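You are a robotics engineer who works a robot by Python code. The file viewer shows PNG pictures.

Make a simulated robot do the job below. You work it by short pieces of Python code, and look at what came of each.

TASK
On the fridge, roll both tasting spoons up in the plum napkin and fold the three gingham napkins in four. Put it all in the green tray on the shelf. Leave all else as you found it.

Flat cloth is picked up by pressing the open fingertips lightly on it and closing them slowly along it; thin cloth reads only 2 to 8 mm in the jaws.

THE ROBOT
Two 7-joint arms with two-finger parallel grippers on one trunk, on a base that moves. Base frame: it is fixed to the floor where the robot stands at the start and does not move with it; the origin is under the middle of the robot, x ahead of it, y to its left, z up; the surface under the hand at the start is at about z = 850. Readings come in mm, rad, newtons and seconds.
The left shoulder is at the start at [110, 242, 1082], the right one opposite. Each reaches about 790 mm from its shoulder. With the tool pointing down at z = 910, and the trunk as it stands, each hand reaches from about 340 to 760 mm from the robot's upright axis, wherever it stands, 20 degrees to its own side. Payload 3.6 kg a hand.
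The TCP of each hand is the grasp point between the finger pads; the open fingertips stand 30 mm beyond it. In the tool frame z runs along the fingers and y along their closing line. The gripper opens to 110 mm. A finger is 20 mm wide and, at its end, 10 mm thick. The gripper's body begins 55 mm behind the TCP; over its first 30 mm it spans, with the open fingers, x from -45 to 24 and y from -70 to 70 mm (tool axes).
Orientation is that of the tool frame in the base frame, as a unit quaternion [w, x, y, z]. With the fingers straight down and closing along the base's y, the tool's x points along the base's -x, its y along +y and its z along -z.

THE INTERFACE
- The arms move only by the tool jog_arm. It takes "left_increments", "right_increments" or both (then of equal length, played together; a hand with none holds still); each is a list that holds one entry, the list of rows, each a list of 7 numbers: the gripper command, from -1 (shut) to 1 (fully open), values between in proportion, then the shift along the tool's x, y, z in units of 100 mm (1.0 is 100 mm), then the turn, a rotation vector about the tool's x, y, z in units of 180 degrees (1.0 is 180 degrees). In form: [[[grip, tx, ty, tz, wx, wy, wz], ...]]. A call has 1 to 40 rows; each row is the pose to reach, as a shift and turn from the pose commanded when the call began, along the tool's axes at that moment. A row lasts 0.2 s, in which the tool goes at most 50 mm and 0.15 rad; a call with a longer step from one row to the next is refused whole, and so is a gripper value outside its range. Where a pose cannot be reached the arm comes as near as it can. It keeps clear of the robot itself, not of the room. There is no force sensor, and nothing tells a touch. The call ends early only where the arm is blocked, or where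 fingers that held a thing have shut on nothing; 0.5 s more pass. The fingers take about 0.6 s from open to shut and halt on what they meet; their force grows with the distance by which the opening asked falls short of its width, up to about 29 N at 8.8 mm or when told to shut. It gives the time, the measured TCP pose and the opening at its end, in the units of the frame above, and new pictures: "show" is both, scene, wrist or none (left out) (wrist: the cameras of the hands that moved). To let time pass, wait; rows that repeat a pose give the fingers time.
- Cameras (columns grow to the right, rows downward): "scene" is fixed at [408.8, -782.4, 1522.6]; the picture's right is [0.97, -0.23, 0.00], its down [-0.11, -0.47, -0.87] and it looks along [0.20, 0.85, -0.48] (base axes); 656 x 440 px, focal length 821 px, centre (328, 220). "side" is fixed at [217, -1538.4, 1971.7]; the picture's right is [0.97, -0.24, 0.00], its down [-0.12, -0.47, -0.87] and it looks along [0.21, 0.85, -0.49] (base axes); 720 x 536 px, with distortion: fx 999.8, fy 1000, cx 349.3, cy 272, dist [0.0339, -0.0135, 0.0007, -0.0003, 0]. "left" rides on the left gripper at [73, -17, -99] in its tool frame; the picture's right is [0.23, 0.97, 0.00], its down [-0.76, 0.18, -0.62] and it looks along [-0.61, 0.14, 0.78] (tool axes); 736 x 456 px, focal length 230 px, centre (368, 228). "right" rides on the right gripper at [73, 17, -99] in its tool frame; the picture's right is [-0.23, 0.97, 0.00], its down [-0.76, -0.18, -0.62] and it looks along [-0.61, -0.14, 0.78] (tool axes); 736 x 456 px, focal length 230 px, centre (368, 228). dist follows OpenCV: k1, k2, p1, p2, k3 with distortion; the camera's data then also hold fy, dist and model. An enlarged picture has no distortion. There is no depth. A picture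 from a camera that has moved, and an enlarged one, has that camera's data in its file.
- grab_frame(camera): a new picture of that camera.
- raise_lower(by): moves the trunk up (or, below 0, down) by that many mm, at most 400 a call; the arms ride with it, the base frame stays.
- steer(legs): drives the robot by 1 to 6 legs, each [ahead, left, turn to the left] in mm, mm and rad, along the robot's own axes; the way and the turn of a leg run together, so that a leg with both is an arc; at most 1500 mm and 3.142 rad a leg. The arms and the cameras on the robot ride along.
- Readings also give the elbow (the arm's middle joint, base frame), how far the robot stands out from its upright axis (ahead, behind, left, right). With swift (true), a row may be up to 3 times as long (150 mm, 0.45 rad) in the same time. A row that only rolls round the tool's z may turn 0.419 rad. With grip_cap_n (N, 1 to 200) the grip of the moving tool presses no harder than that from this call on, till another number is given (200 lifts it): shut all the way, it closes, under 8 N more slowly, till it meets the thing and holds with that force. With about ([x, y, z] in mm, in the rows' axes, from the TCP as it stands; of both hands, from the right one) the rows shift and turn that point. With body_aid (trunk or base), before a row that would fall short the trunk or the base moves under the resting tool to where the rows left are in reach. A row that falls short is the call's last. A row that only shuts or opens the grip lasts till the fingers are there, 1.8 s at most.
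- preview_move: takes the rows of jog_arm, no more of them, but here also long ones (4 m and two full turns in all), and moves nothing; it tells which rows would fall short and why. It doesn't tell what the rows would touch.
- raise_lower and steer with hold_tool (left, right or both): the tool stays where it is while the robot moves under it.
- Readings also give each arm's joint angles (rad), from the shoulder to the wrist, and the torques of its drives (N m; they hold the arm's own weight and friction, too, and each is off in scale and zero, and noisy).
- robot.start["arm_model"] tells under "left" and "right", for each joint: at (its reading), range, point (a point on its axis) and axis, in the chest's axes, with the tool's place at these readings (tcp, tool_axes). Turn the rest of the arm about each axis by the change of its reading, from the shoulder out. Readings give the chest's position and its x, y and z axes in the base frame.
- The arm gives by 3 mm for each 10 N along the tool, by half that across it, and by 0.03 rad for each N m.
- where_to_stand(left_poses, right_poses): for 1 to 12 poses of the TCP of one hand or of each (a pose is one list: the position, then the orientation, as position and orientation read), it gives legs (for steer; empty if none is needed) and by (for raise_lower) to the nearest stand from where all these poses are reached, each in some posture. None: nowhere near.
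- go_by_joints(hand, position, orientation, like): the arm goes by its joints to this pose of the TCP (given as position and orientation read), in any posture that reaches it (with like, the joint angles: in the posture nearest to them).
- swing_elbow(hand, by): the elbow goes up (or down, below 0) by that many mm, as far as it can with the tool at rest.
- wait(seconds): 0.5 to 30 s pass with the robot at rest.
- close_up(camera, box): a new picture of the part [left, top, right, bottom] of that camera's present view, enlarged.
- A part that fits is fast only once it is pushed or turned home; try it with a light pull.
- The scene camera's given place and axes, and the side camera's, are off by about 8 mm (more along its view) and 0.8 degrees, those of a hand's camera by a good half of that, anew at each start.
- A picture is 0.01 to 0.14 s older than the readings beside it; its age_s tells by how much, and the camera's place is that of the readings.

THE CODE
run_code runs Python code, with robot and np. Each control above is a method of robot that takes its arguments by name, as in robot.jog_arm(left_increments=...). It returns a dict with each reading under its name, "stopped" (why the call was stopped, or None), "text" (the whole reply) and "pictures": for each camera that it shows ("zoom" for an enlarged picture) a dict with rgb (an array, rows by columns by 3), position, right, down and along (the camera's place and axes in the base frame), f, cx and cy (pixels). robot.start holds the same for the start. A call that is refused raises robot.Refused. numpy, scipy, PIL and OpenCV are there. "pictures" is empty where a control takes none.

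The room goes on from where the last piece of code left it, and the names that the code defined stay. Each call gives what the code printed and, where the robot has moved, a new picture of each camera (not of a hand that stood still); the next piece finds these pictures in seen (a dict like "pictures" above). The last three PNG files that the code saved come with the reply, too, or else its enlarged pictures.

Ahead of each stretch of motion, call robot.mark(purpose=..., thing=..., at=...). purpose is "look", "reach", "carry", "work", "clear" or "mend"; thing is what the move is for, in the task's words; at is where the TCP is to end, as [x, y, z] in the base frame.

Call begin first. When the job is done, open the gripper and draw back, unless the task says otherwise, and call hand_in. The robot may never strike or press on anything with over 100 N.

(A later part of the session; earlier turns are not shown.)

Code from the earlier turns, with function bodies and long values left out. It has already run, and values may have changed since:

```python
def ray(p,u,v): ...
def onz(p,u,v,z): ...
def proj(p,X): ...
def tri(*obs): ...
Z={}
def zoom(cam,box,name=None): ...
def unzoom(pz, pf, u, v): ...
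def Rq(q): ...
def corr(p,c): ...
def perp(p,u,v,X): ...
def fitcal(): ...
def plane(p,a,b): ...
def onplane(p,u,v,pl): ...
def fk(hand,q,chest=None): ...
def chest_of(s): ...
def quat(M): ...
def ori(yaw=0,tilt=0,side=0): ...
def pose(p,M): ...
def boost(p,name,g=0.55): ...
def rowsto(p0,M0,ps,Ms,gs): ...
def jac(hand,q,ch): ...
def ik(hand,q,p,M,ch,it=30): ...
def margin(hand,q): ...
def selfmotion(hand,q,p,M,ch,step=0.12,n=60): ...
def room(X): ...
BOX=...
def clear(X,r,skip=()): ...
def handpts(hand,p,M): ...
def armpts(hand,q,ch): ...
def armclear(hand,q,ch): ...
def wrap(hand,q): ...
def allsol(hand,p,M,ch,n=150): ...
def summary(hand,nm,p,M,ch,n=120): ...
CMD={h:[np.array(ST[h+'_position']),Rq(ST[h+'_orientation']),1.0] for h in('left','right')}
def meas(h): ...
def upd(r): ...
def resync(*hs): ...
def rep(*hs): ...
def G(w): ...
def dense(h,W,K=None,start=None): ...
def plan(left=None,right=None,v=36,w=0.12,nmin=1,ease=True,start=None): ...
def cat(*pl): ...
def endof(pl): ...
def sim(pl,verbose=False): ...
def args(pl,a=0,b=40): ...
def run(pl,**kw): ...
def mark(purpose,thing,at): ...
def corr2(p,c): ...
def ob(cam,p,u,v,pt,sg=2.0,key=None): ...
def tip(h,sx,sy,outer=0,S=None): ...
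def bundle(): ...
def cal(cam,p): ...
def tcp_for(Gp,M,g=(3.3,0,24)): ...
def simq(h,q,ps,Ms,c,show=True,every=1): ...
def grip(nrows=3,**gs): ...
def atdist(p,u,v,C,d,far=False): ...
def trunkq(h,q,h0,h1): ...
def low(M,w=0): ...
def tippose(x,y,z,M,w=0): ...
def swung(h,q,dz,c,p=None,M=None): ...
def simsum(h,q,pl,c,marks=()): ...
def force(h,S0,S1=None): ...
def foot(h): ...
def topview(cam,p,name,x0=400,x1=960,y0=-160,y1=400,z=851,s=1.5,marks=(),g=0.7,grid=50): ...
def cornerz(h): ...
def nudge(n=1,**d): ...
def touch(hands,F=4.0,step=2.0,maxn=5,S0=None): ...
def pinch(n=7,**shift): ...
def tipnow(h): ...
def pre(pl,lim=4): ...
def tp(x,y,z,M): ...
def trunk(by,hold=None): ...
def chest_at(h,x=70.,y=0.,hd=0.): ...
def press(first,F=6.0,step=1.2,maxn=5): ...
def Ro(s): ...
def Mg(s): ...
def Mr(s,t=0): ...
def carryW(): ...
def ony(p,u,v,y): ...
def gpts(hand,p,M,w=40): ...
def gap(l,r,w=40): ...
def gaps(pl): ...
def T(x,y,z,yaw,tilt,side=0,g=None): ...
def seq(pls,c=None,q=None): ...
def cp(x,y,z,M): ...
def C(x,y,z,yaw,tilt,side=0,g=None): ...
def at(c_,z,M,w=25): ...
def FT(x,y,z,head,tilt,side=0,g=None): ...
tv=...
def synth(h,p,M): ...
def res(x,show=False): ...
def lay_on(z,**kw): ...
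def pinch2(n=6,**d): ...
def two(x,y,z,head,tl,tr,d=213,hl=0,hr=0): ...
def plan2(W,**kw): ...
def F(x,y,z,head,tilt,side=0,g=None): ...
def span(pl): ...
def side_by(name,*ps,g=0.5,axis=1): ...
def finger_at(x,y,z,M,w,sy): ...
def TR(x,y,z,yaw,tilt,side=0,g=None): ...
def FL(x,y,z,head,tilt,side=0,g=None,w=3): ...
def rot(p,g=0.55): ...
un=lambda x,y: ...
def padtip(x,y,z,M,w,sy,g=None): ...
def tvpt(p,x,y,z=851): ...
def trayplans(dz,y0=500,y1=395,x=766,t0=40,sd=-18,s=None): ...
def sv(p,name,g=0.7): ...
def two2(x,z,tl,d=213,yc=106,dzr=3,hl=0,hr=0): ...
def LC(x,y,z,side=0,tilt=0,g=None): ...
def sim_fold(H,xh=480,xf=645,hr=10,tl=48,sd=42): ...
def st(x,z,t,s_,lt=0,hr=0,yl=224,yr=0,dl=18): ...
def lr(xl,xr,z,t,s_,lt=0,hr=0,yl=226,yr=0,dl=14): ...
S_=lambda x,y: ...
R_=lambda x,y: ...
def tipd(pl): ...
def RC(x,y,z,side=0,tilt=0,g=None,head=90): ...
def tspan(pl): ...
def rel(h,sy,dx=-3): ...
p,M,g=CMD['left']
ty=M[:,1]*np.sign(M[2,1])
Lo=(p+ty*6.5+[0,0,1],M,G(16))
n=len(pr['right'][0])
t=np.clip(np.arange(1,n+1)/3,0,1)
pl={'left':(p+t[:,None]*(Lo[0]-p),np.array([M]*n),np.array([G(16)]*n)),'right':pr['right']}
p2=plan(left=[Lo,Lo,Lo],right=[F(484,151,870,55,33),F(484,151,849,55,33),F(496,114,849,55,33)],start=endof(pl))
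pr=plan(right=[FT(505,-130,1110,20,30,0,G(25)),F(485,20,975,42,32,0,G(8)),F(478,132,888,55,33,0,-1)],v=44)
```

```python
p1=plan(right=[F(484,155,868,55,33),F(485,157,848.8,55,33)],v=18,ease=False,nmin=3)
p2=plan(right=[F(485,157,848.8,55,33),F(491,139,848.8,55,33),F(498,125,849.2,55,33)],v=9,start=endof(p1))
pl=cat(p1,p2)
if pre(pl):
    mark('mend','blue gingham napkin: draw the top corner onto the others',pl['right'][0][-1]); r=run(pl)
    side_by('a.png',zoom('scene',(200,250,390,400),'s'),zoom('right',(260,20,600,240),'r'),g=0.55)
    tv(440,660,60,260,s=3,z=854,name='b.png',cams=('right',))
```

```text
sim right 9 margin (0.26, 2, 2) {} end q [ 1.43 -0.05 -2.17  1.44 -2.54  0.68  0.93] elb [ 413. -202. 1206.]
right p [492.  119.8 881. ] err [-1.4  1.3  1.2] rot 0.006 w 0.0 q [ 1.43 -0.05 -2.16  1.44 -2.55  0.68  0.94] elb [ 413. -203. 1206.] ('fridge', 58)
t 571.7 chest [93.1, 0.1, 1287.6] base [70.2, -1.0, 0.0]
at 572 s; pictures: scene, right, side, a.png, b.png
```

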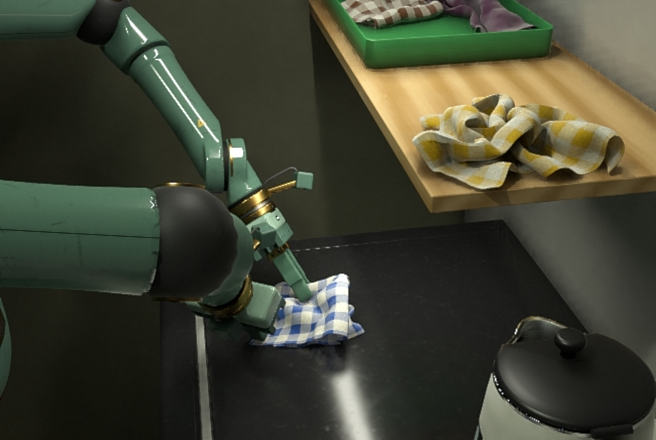

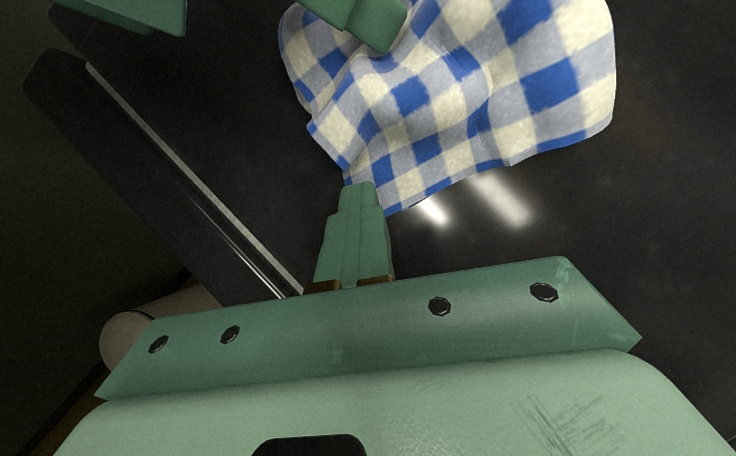

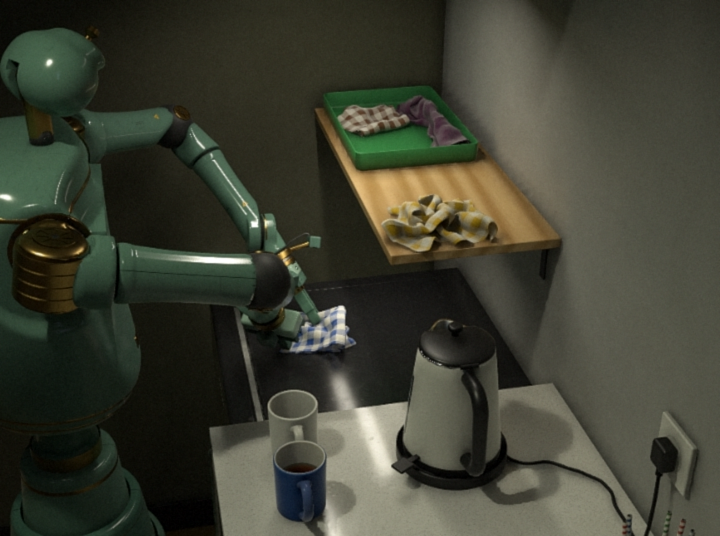

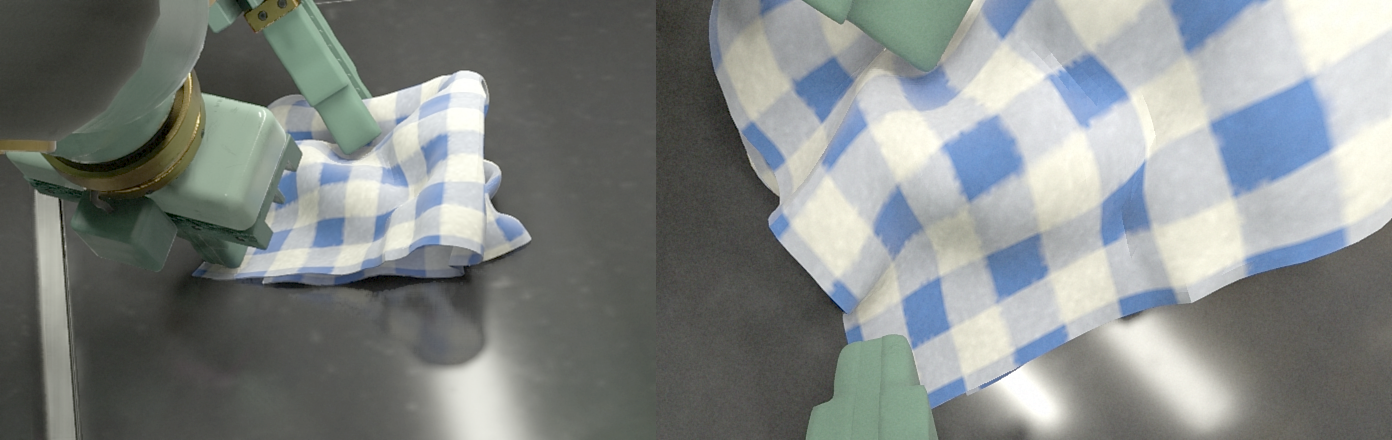

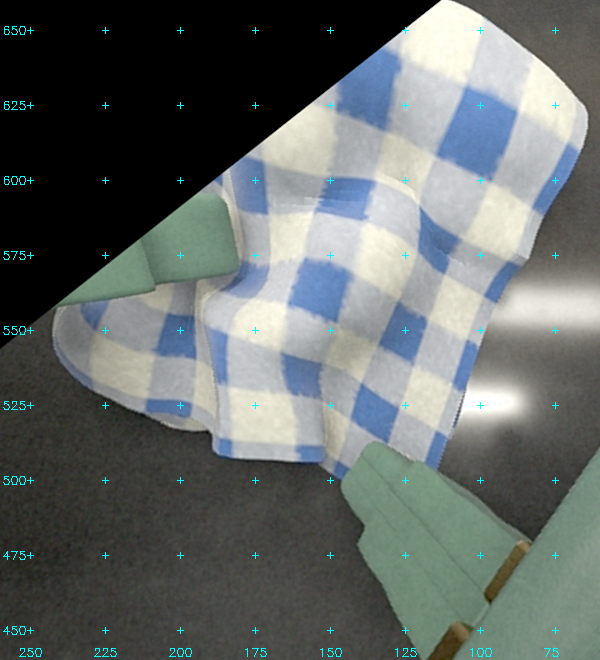

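```python
p1=plan(right=[F(503,118,849.6,55,33)],v=9,ease=False)
p2=plan(right=[F(502,115,866,55,33),F(492,60,930,46,32),F(495,-60,1040,30,31,0,G(20)),FT(515,-150,1170,15,32,0,G(40)),FT(535,-185,1235,10,34,0,G(40))],v=42,start=endof(p1))
pl=cat(p1,p2)
if pre(pl):
    mark('clear','blue gingham napkin',pl['right'][0][-1]); r=run(pl)
    side_by('a.png',zoom('scene',(220,250,390,400),'s'),zoom('side',(255,275,385,390),'d'),g=0.55)
    side_by('b.png',zoom('left',(270,60,540,270),'l'),zoom('right',(160,140,290,240),'r'),g=0.55)
```

```text
sim right 15 margin (0.22, 4, 10) {} end q [ 2.45  0.86 -2.03  2.18 -1.98  1.36  0.75] elb [ 277. -461. 1439.]
right p [ 518.5 -188.3 1260.2] err [ 0.  -0.4  0.3] rot 0.003 w 38.9 q [ 2.44  0.87 -2.02  2.18 -1.98  1.37  0.74] elb [ 277. -462. 1436.] ('kettle', 185)
t 575.3 chest [93.7, -0.1, 1286.7] base [70.2, -1.0, 0.0]
at 575 s; pictures: scene, right, side, a.png, b.png
```

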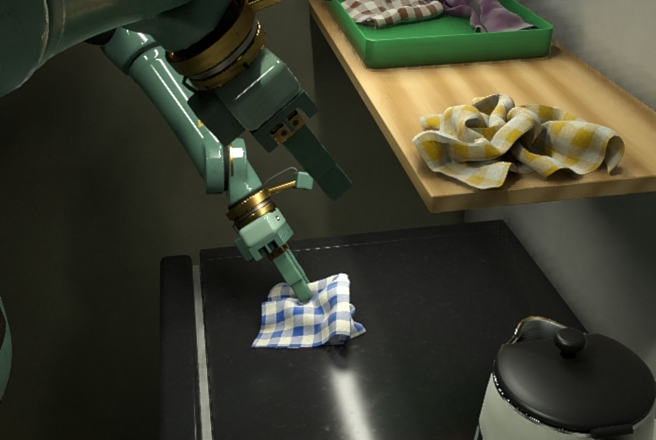

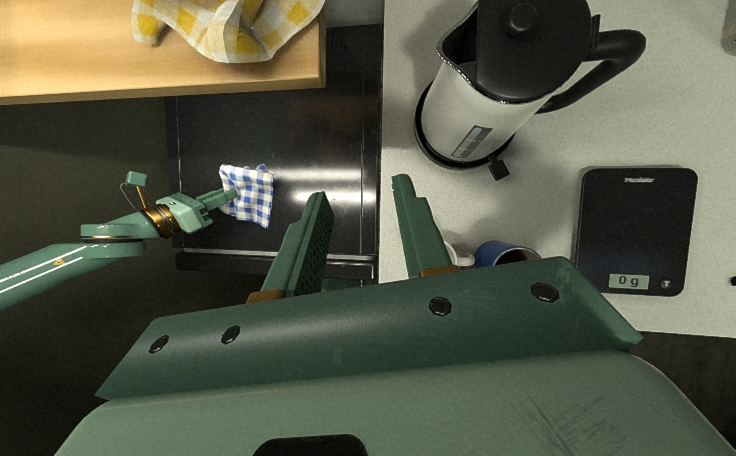

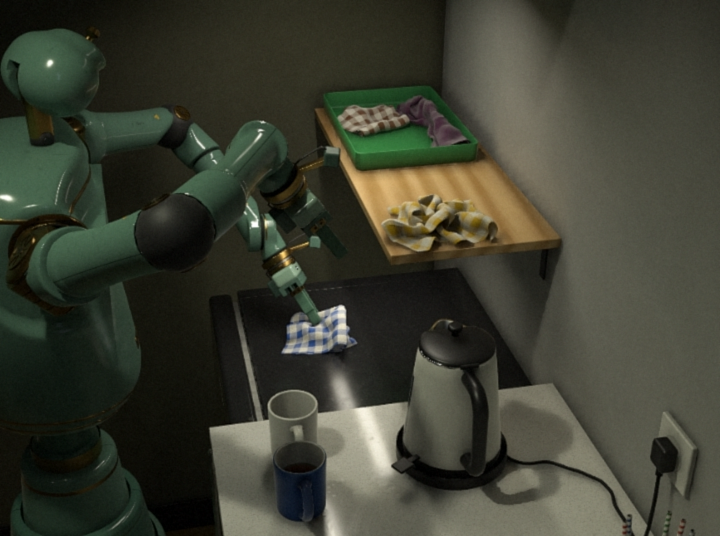

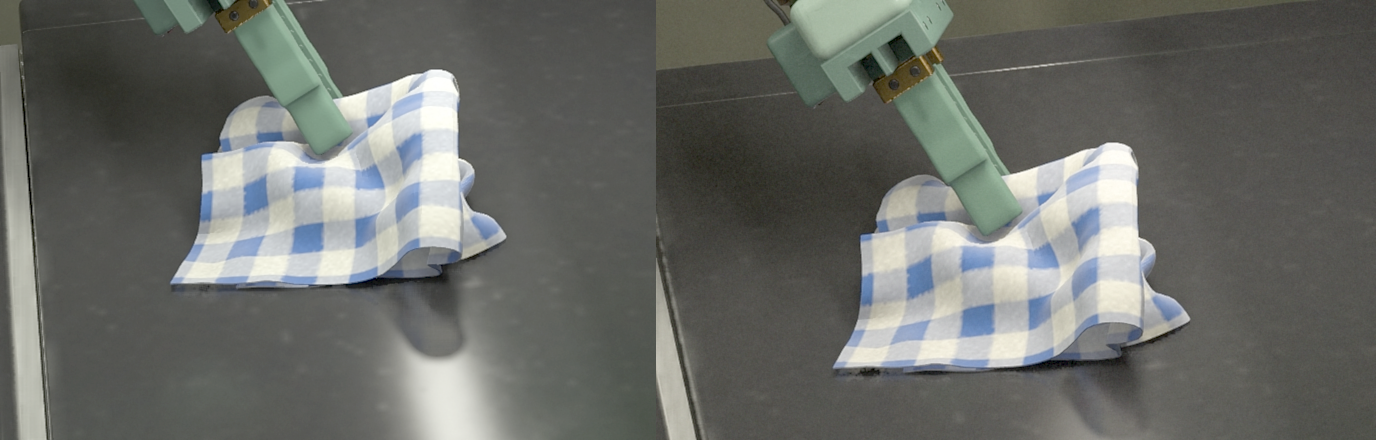

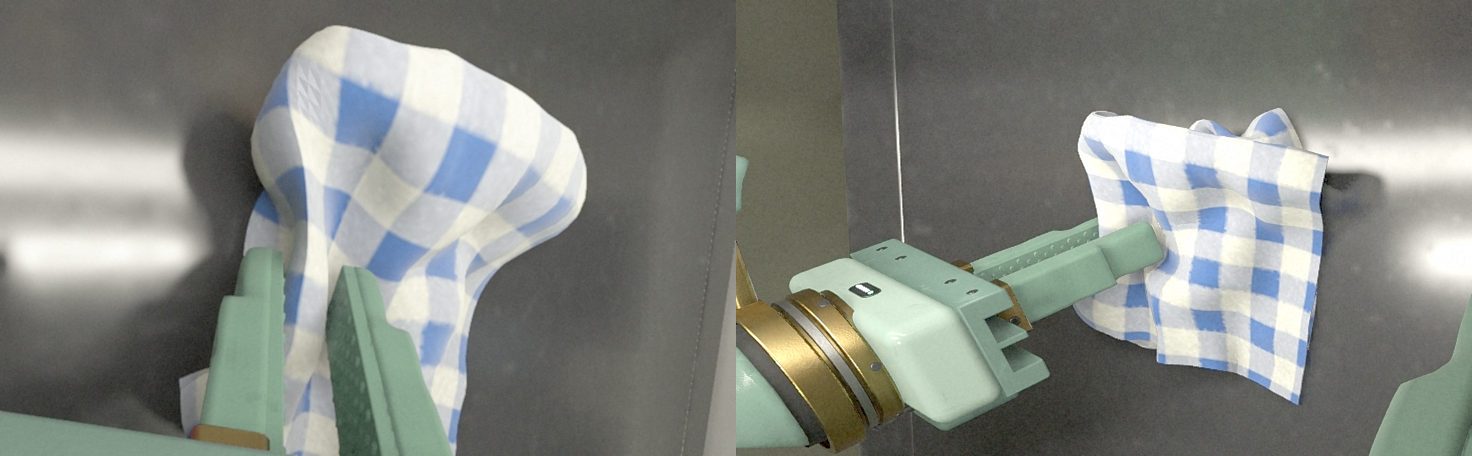

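```python
s=cal('scene',Z['s']); d=cal('side',Z['d'])
for n,a,b in[('top',(172,284),(178,368)),('fold near',(461,250),(486,330)),('fold far',(507,238),(534,320)),('pleat',(202,154),(205,235)),('centre',(440,70),(462,143))]:
    X,e=tri((s,*a),(d,*b)); print(n,X.round(),e)
side_by('a.png',zoom('scene',(330,0,570,90),'s2'),zoom('side',(320,80,490,175),'d2'),g=0.7)
```

```text
top [489. 112. 849.] [0.4, 0.4]
fold near [620.  96. 857.] [0.4, 0.4]
fold far [646. 113. 847.] [0.1, 0.1]
pleat [514. 174. 875.] [0.7, 0.7]
centre [635. 199. 888.] [0.4, 0.4]
at 575 s; pictures: a.png
```

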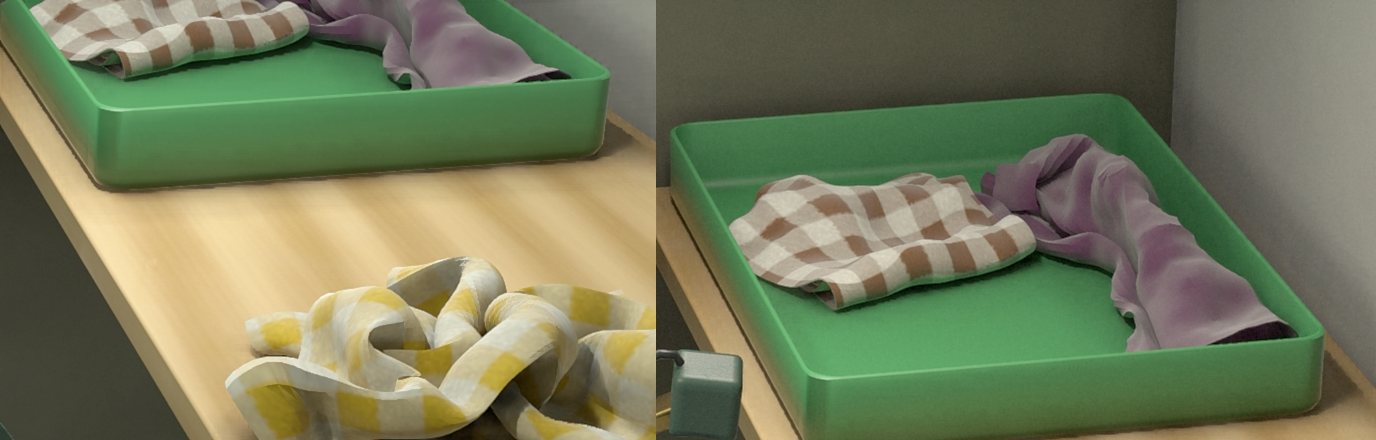

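```python
print({k:v for k,v in BOX.items()})
p,M,g=CMD['left']; ty=M[:,1]*np.sign(M[2,1]); pc=p-ty*6.5+[0,0,-1]
pl={'left':(np.array([(p+pc)/2,pc,pc]),np.array([M]*3),np.array([G(8),-1,-1]))}
mark('reach','blue gingham napkin: grip the fold',pc); r=run(pl)
side_by('b.png',zoom('left',(270,60,540,270),'l'),zoom('right',(160,140,290,240),'r'),g=0.55)
```

```text
{'shelf': ([640, -120, 1160], [960, 620, 1186]), 'fridge': ([352, -148, 0], [945, 400, 848]), 'counter': ([320, -1500, 0], [960, -155, 908]), 'wallL': ([-2000, 592, 0], [2000, 900, 3000]), 'wallB': ([945, -2000, 0], [1200, 2000, 3000]), 'trF': ([660, 229, 1183], [666, 590, 1223]), 'trB': ([907, 229, 1183], [913, 590, 1223]), 'trR': ([660, 229, 1183], [913, 235, 1223]), 'trL': ([660, 584, 1183], [913, 590, 1223])}
left p [567.  206.8 883.9] err [-0.7 -0.9  1.2] rot 0.004 w 2.6 q [ 1.43  0.82 -2.13  1.64  0.97 -0.23 -1.92] elb [ 335.  454. 1222.] ('fridge', 34)
t 576.1 chest [93.4, -0.1, 1286.8] base [70.2, -1.0, 0.0]
at 576 s; pictures: scene, left, side, b.png
```

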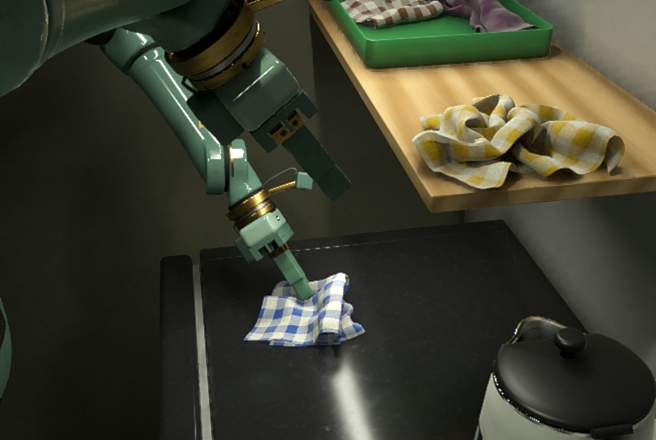

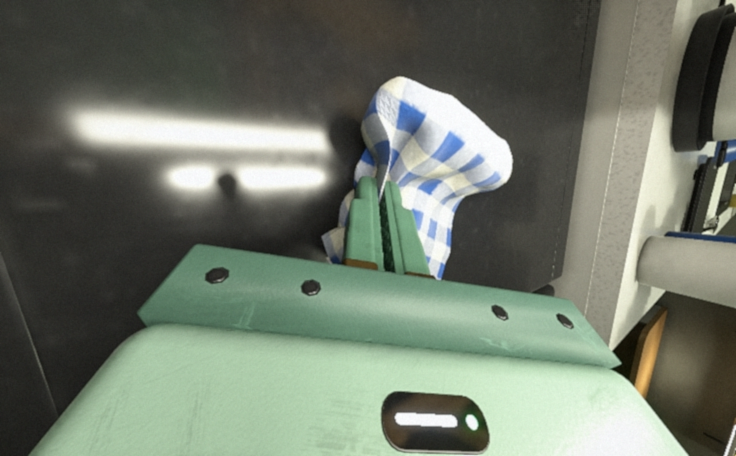

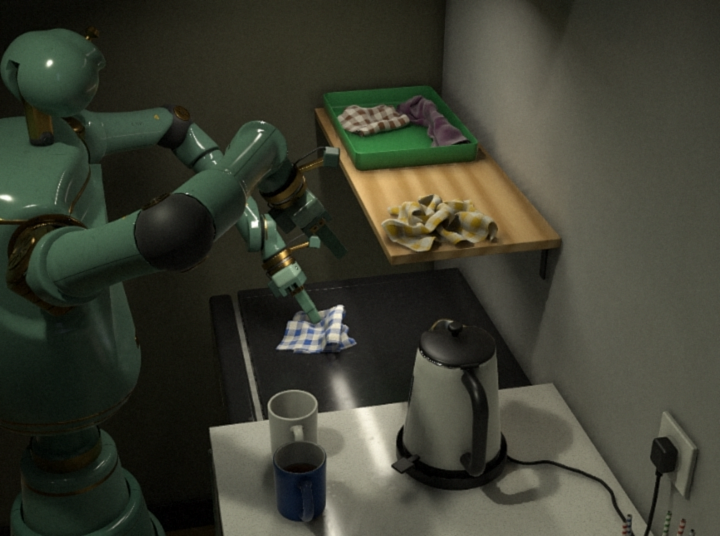

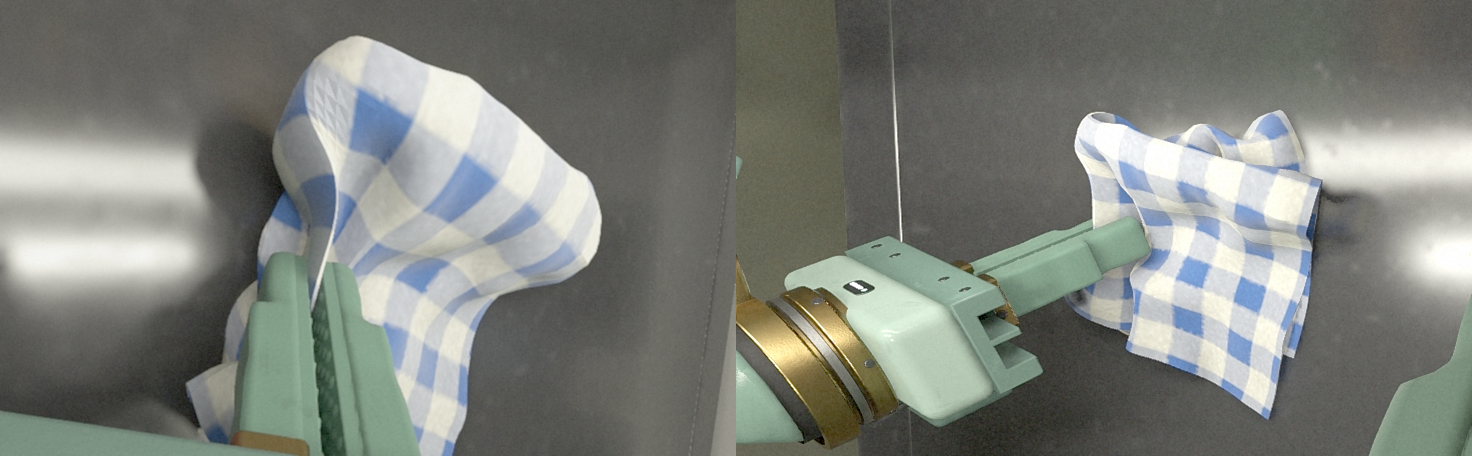

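```python
pl=plan(left=[F(570,192,900,-1.5,30,26),F(556,180,1000,-1.5,32,20),F(550,180,1120,0,36,14),F(556,192,1250,0,40,10),F(600,208,1350,0,43,10),F(690,218,1368,-1,40,13),F(762,222,1335,-2,34,17)],v=44)
p2=plan(left=[F(765,240,1300,-2,33,23),F(766,278,1258,-2,33,26),F(767,312,1220,-2,33,26),FL(768,332,1191,-2,33,26)],v=26,start=endof(pl))
print(pre(pl)); seq([pl,p2]); print(gaps({'left':pl['left'],'right':tuple(np.array([CMD['right'][i]]*len(pl['left'][0])) for i in range(3))}))
```

```text
sim left 18 margin (0.3, 4, 7) {'wallL': (40, 4)} end q [ 2.09  0.36 -1.72  0.59  2.43 -1.53 -2.57] elb [ 387.  326. 1411.]
True
part 0 gap 
   left 18 bad 0 margin (np.float64(0.3), 4, 7) {'wallL': (40, 4)} end q [ 2.09  0.36 -1.72  0.59  2.43 -1.53 -2.57] elb [ 387.  326. 1411.]
part 1 gap 
   left 9 bad 0 margin (np.float64(0.06), 7, 8) {'shelf': (34, 8), 'trF': (27, 8)} end q [ 1.7   0.54 -1.18  0.48  2.22 -1.57 -2.95] elb [ 393.  379. 1311.]
256.5
at 576 s; pictures: scene, side
```

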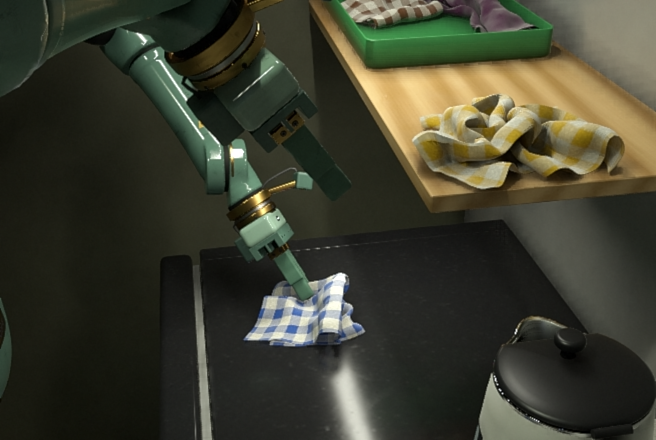

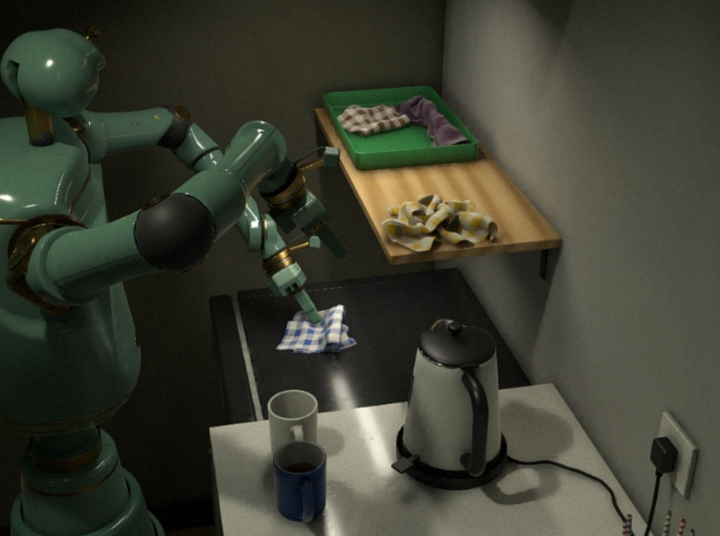

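```python
pl=plan(left=[F(570,192,900,-1.5,30,26),F(556,180,1000,-1.5,32,20),F(550,180,1120,0,36,14),F(556,192,1250,0,40,10),F(600,208,1350,0,43,10),F(690,218,1368,1,40,13),F(762,222,1340,2,34,17)],v=42)
if pre(pl):
    mark('carry','blue gingham napkin to the green tray',pl['left'][0][-1]); r=run(pl)
    side_by('a.png',zoom('scene',(330,0,570,120),'s'),zoom('side',(320,40,490,175),'d'),g=0.65)
    side_by('b.png',zoom('left',(200,20,600,290),'l'),zoom('right',(0,0,240,150),'r'),g=0.65)
```

```text
sim left 18 margin (0.3, 4, 7) {'wallL': (40, 4)} end q [ 2.11  0.37 -1.75  0.64  2.4  -1.51 -2.48] elb [ 384.  328. 1416.]
left p [ 753.3  229.9 1370.4] err [-0.6 -0.6  1. ] rot 0.004 w 2.6 q [ 2.1   0.38 -1.71  0.66  2.37 -1.52 -2.46] elb [ 384.  332. 1415.] ('trF', 155)
t 580.2 chest [93.8, 0.1, 1286.8] base [70.2, -1.0, 0.0]
at 581 s; pictures: scene, left, side, a.png, b.png
```

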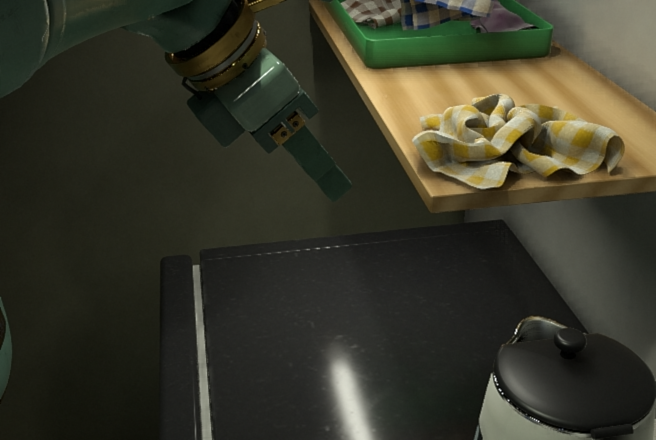

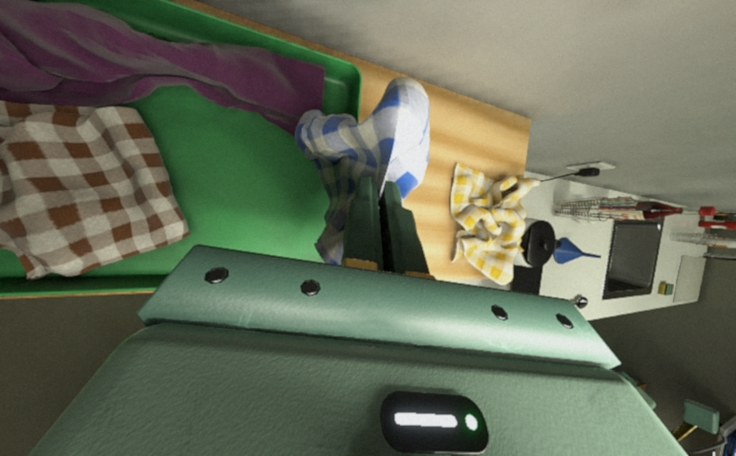

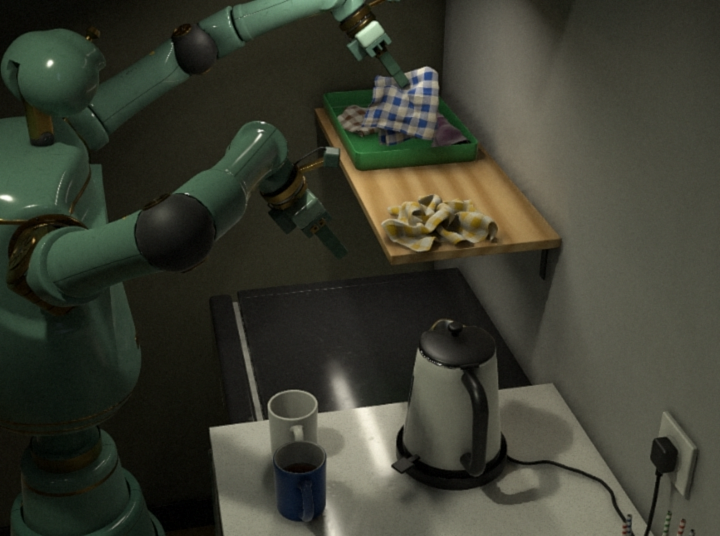

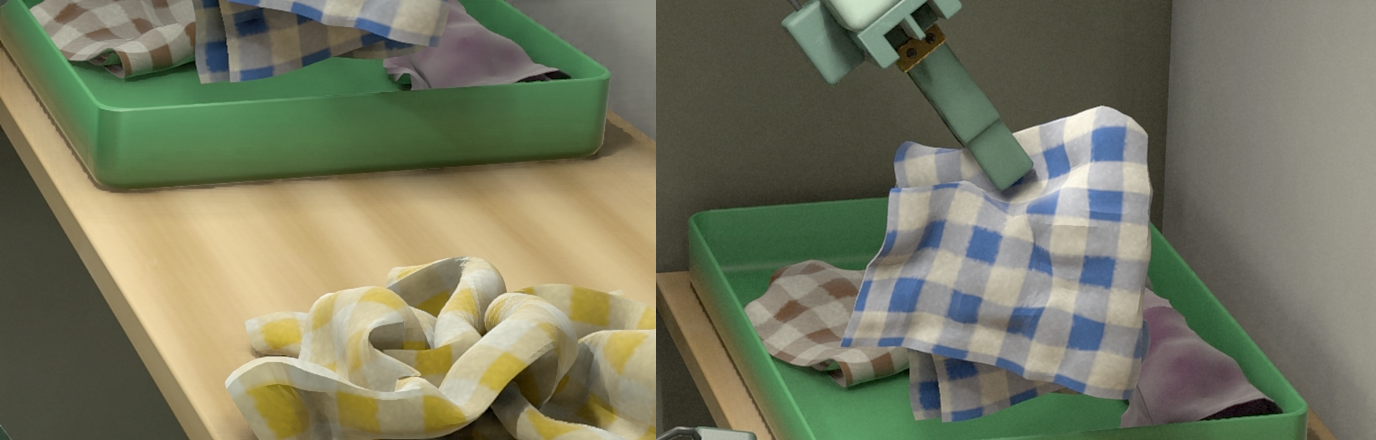

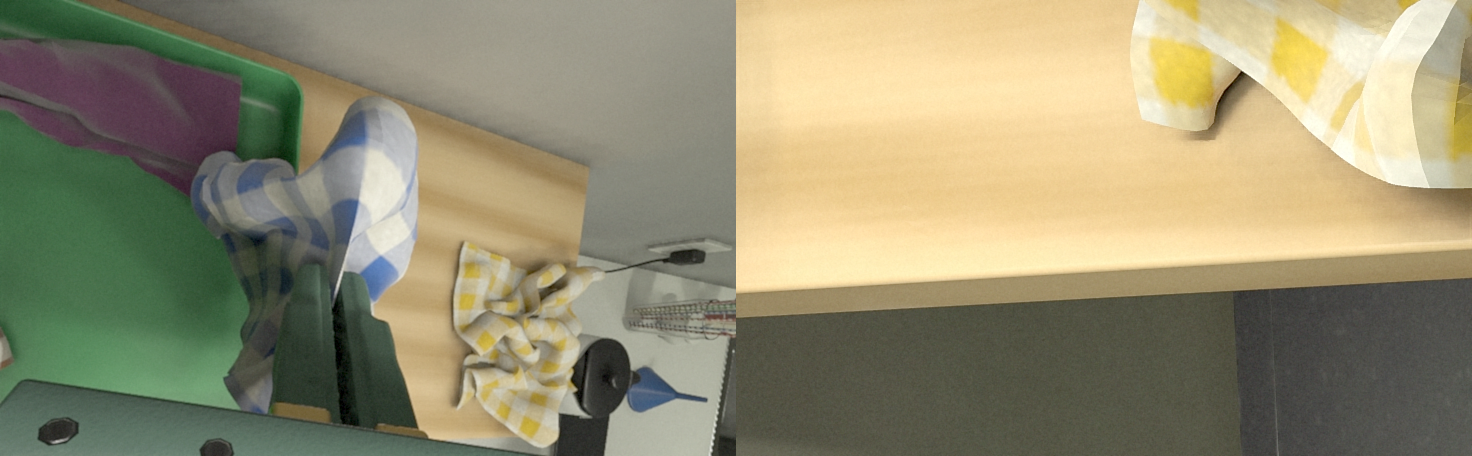

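```python
s=cal('scene',Z['s']); d=cal('side',Z['d']); l=cal('left',Z['l'])
for n,a,b in[('far a',(199,82),(258,415)),('far b',(230,81),(287,421)),('near fold',(441,45),(475,398))]:
    X,e=tri((s,*a),(d,*b)); print(n,X.round(),e,proj(l,X).round())
tv(650,950,180,570,s=2,z=1192,name='a.png',cams=('left',),g=0.7)
```

```text
far a [ 725.  238. 1224.] [0.9, 0.9] [227. 365.]
far b [ 731.  208. 1232.] [0.6, 0.6] [275. 358.]
near fold [ 806.  146. 1260.] [1.5, 1.5] [384. 250.]
at 581 s; pictures: a.png
```

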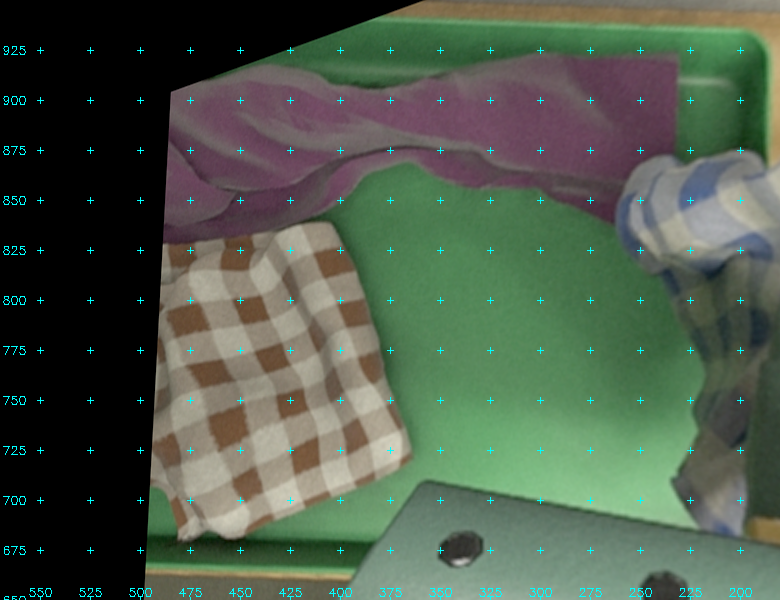

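```python
pl=plan(left=[F(770,232,1304,3,34,22),F(773,268,1280,3,34,25),F(774,308,1246,3,34,26),F(775,334,1213,3,34,26),FL(775,346,1191,3,34,26)],v=26)
if pre(pl):
    mark('carry','blue gingham napkin into the green tray',pl['left'][0][-1]); r=run(pl)
    side_by('a.png',zoom('scene',(330,0,570,120),'s'),zoom('side',(320,60,490,175),'d'),g=0.65)
    sv(zoom('left',(200,20,600,290),'l'),'b.png')
```

```text
sim left 10 margin (0.05, 7, 9) {'shelf': (33, 9), 'trF': (27, 9)} end q [ 1.77  0.6  -1.53  0.55  2.42 -1.39 -2.95] elb [ 385.  393. 1322.]
left p [ 766.1  357.8 1226.5] err [-1.4 -1.   3.4] rot 0.004 w 2.6 q [ 1.73  0.61 -1.36  0.58  2.28 -1.43 -2.9 ] elb [ 384.  396. 1317.] ('trF', 25)
t 583.2 chest [92.8, -0.3, 1288.6] base [70.2, -1.0, 0.0]
at 583 s; pictures: scene, left, side, a.png, b.png
```

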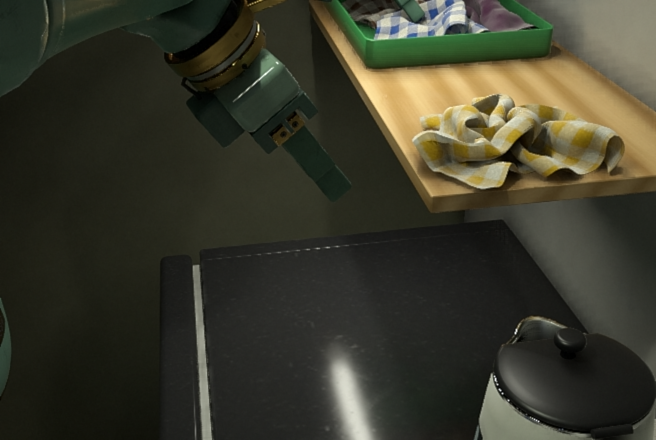

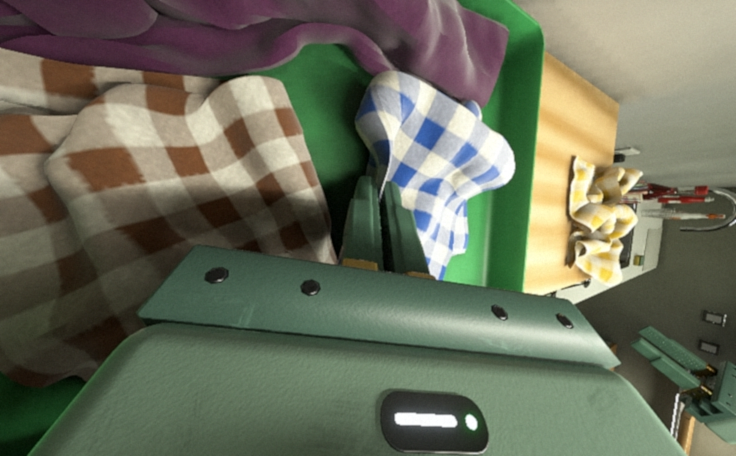

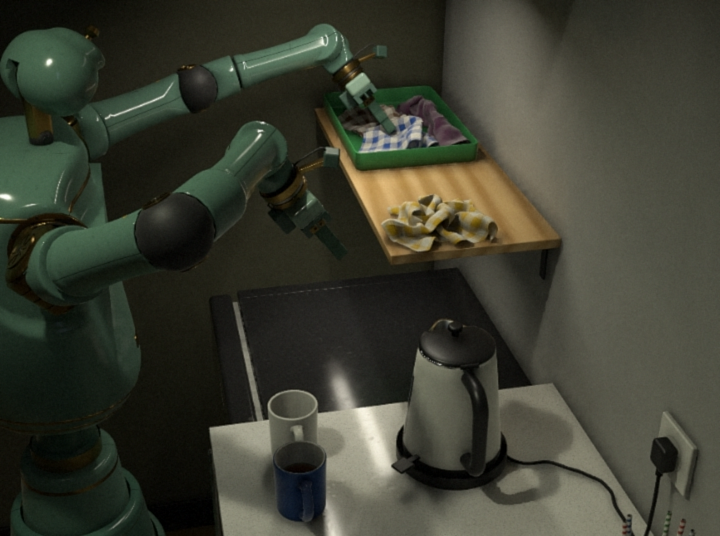

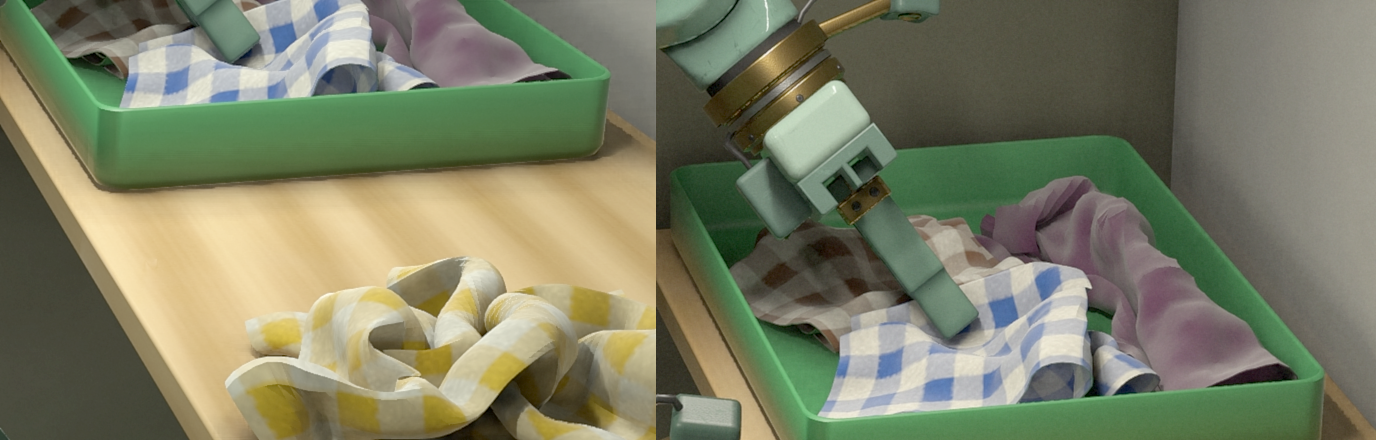

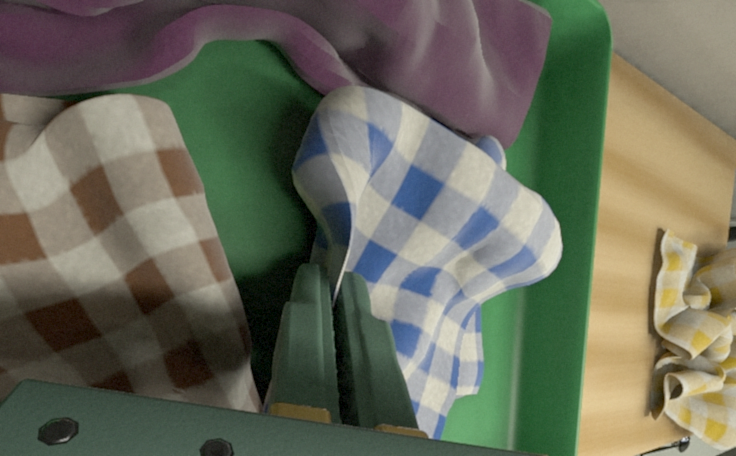

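```python
p,M,g=CMD['left']; ty=M[:,1]*np.sign(M[2,1]); po=p+ty*9+[0,0,1]
p0=plan(left=[(po,M,G(22))])
p1=plan(left=[(po-M[:,2]*45,M,G(24)),F(735,360,1290,3,38,10,G(26)),F(715,350,1320,3,42,0,G(26))],v=36,start=endof(p0))
if pre(cat(p0,p1)):
    mark('clear','blue gingham napkin',p1['left'][0][-1]); r=run(p0); r=run(p1)
    side_by('a.png',zoom('scene',(330,0,570,120),'s'),zoom('side',(320,60,490,175),'d'),g=0.65)
    tv(650,950,180,570,s=2.4,z=1196,name='b.png',cams=('left',),g=0.7)
```

```text
sim left 8 margin (0.12, 7, 0) {'shelf': (37, 0), 'trF': (23, 1)} end q [ 2.08  0.81 -1.62  1.28  1.86 -1.52 -2.15] elb [ 326.  447. 1387.]
left p [ 764.1  350.2 1228.4] err [-1.7 -0.4  1. ] rot 0.006 w 21.8 q [ 1.73  0.63 -1.37  0.65  2.27 -1.41 -2.86] elb [ 381.  402. 1316.] ('trF', 24)
t 584.0 chest [93.1, -0.1, 1288.5] base [70.3, -1.0, 0.0]
left p [ 701.4  349.4 1350.2] err [-1.   0.1  1.2] rot 0.006 w 24.8 q [ 2.08  0.82 -1.61  1.3   1.86 -1.53 -2.14] elb [ 325.  450. 1386.] ('wallL', 73)
t 585.9 chest [93.3, 0.2, 1289.0] base [70.3, -1.0, 0.0]
at 586 s; pictures: scene, left, side, a.png, b.png
```

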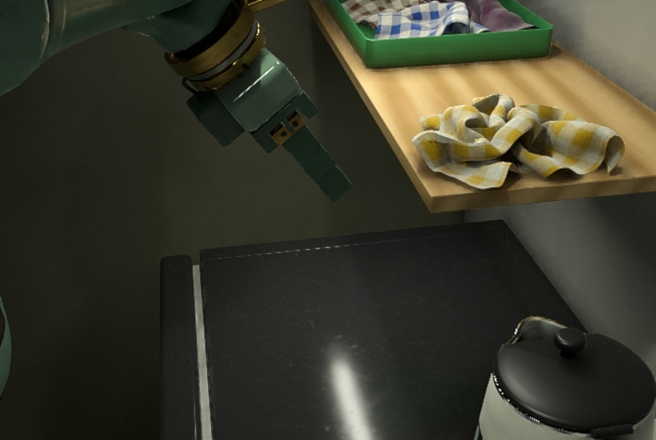

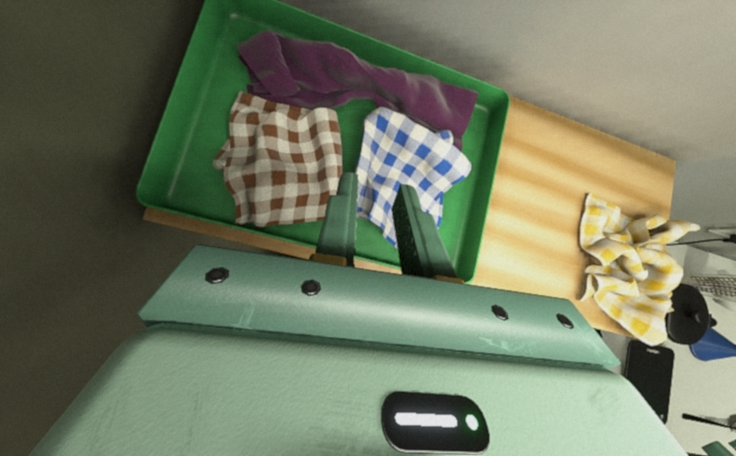

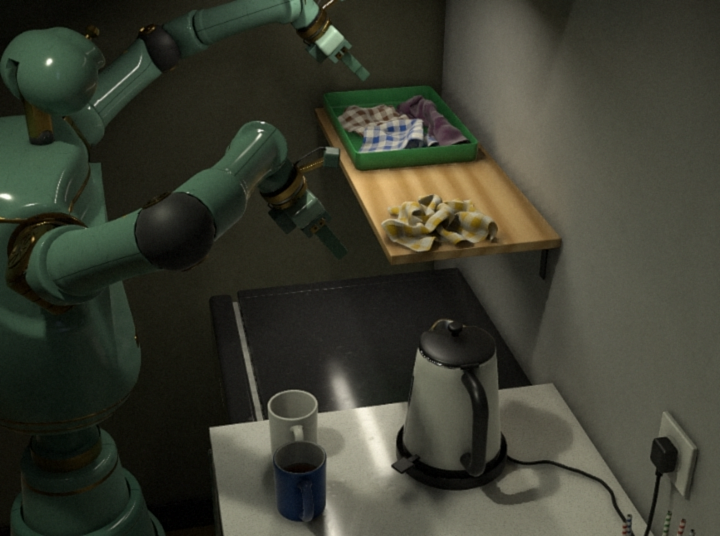

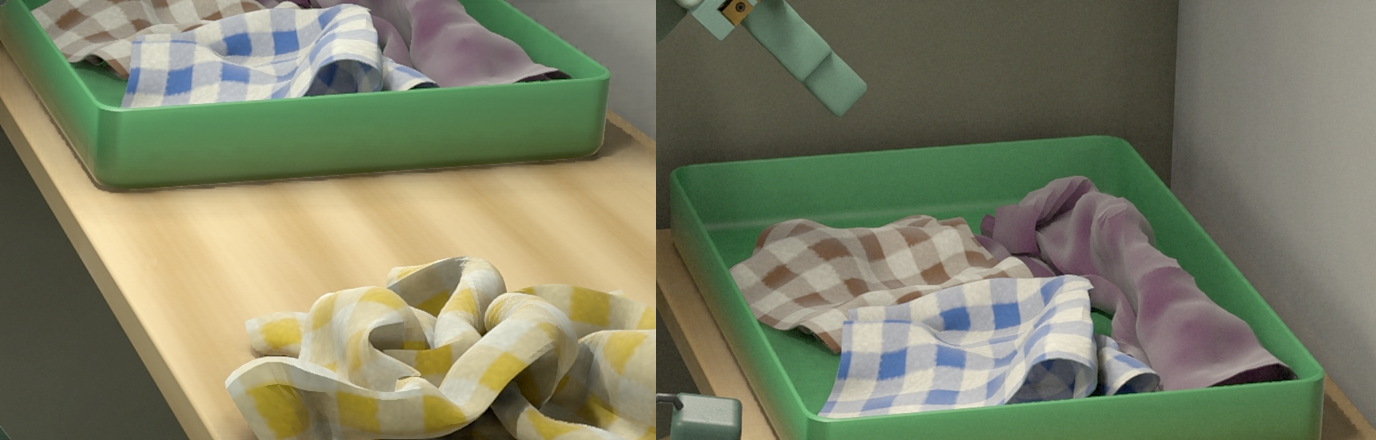

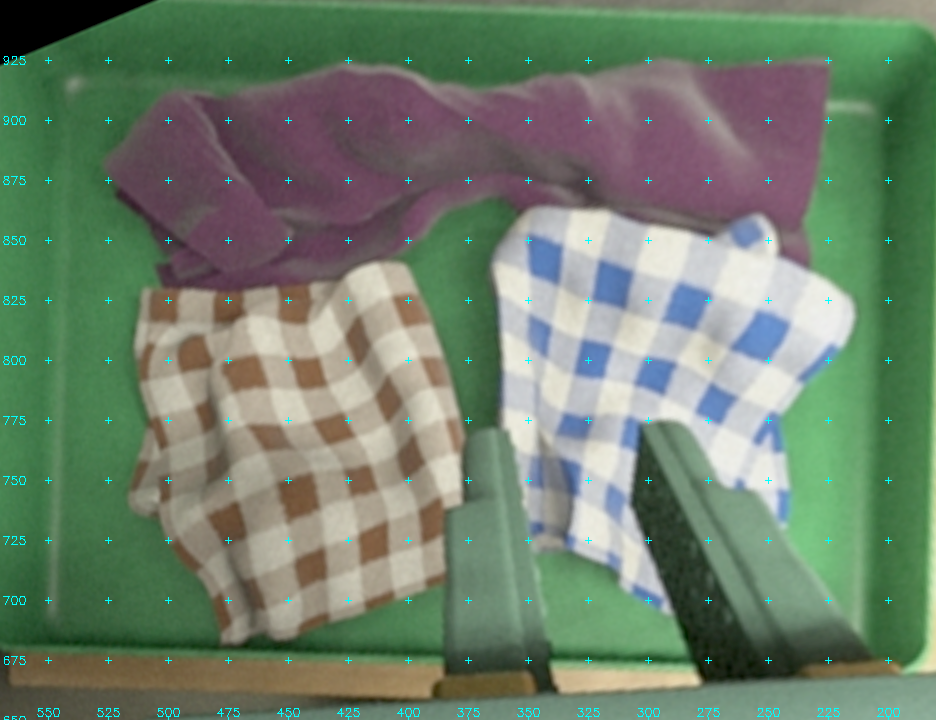

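```python
sv(zoom('left',(190,80,360,240),'l1'),'a.png',0.7); sv(zoom('left',(340,95,490,265),'l2'),'b.png',0.7)
side_by('c.png',zoom('scene',(345,0,455,60),'s'),zoom('side',(335,95,445,160),'d'),g=0.65)
```

```text
at 586 s; pictures: a.png, b.png, c.png
```

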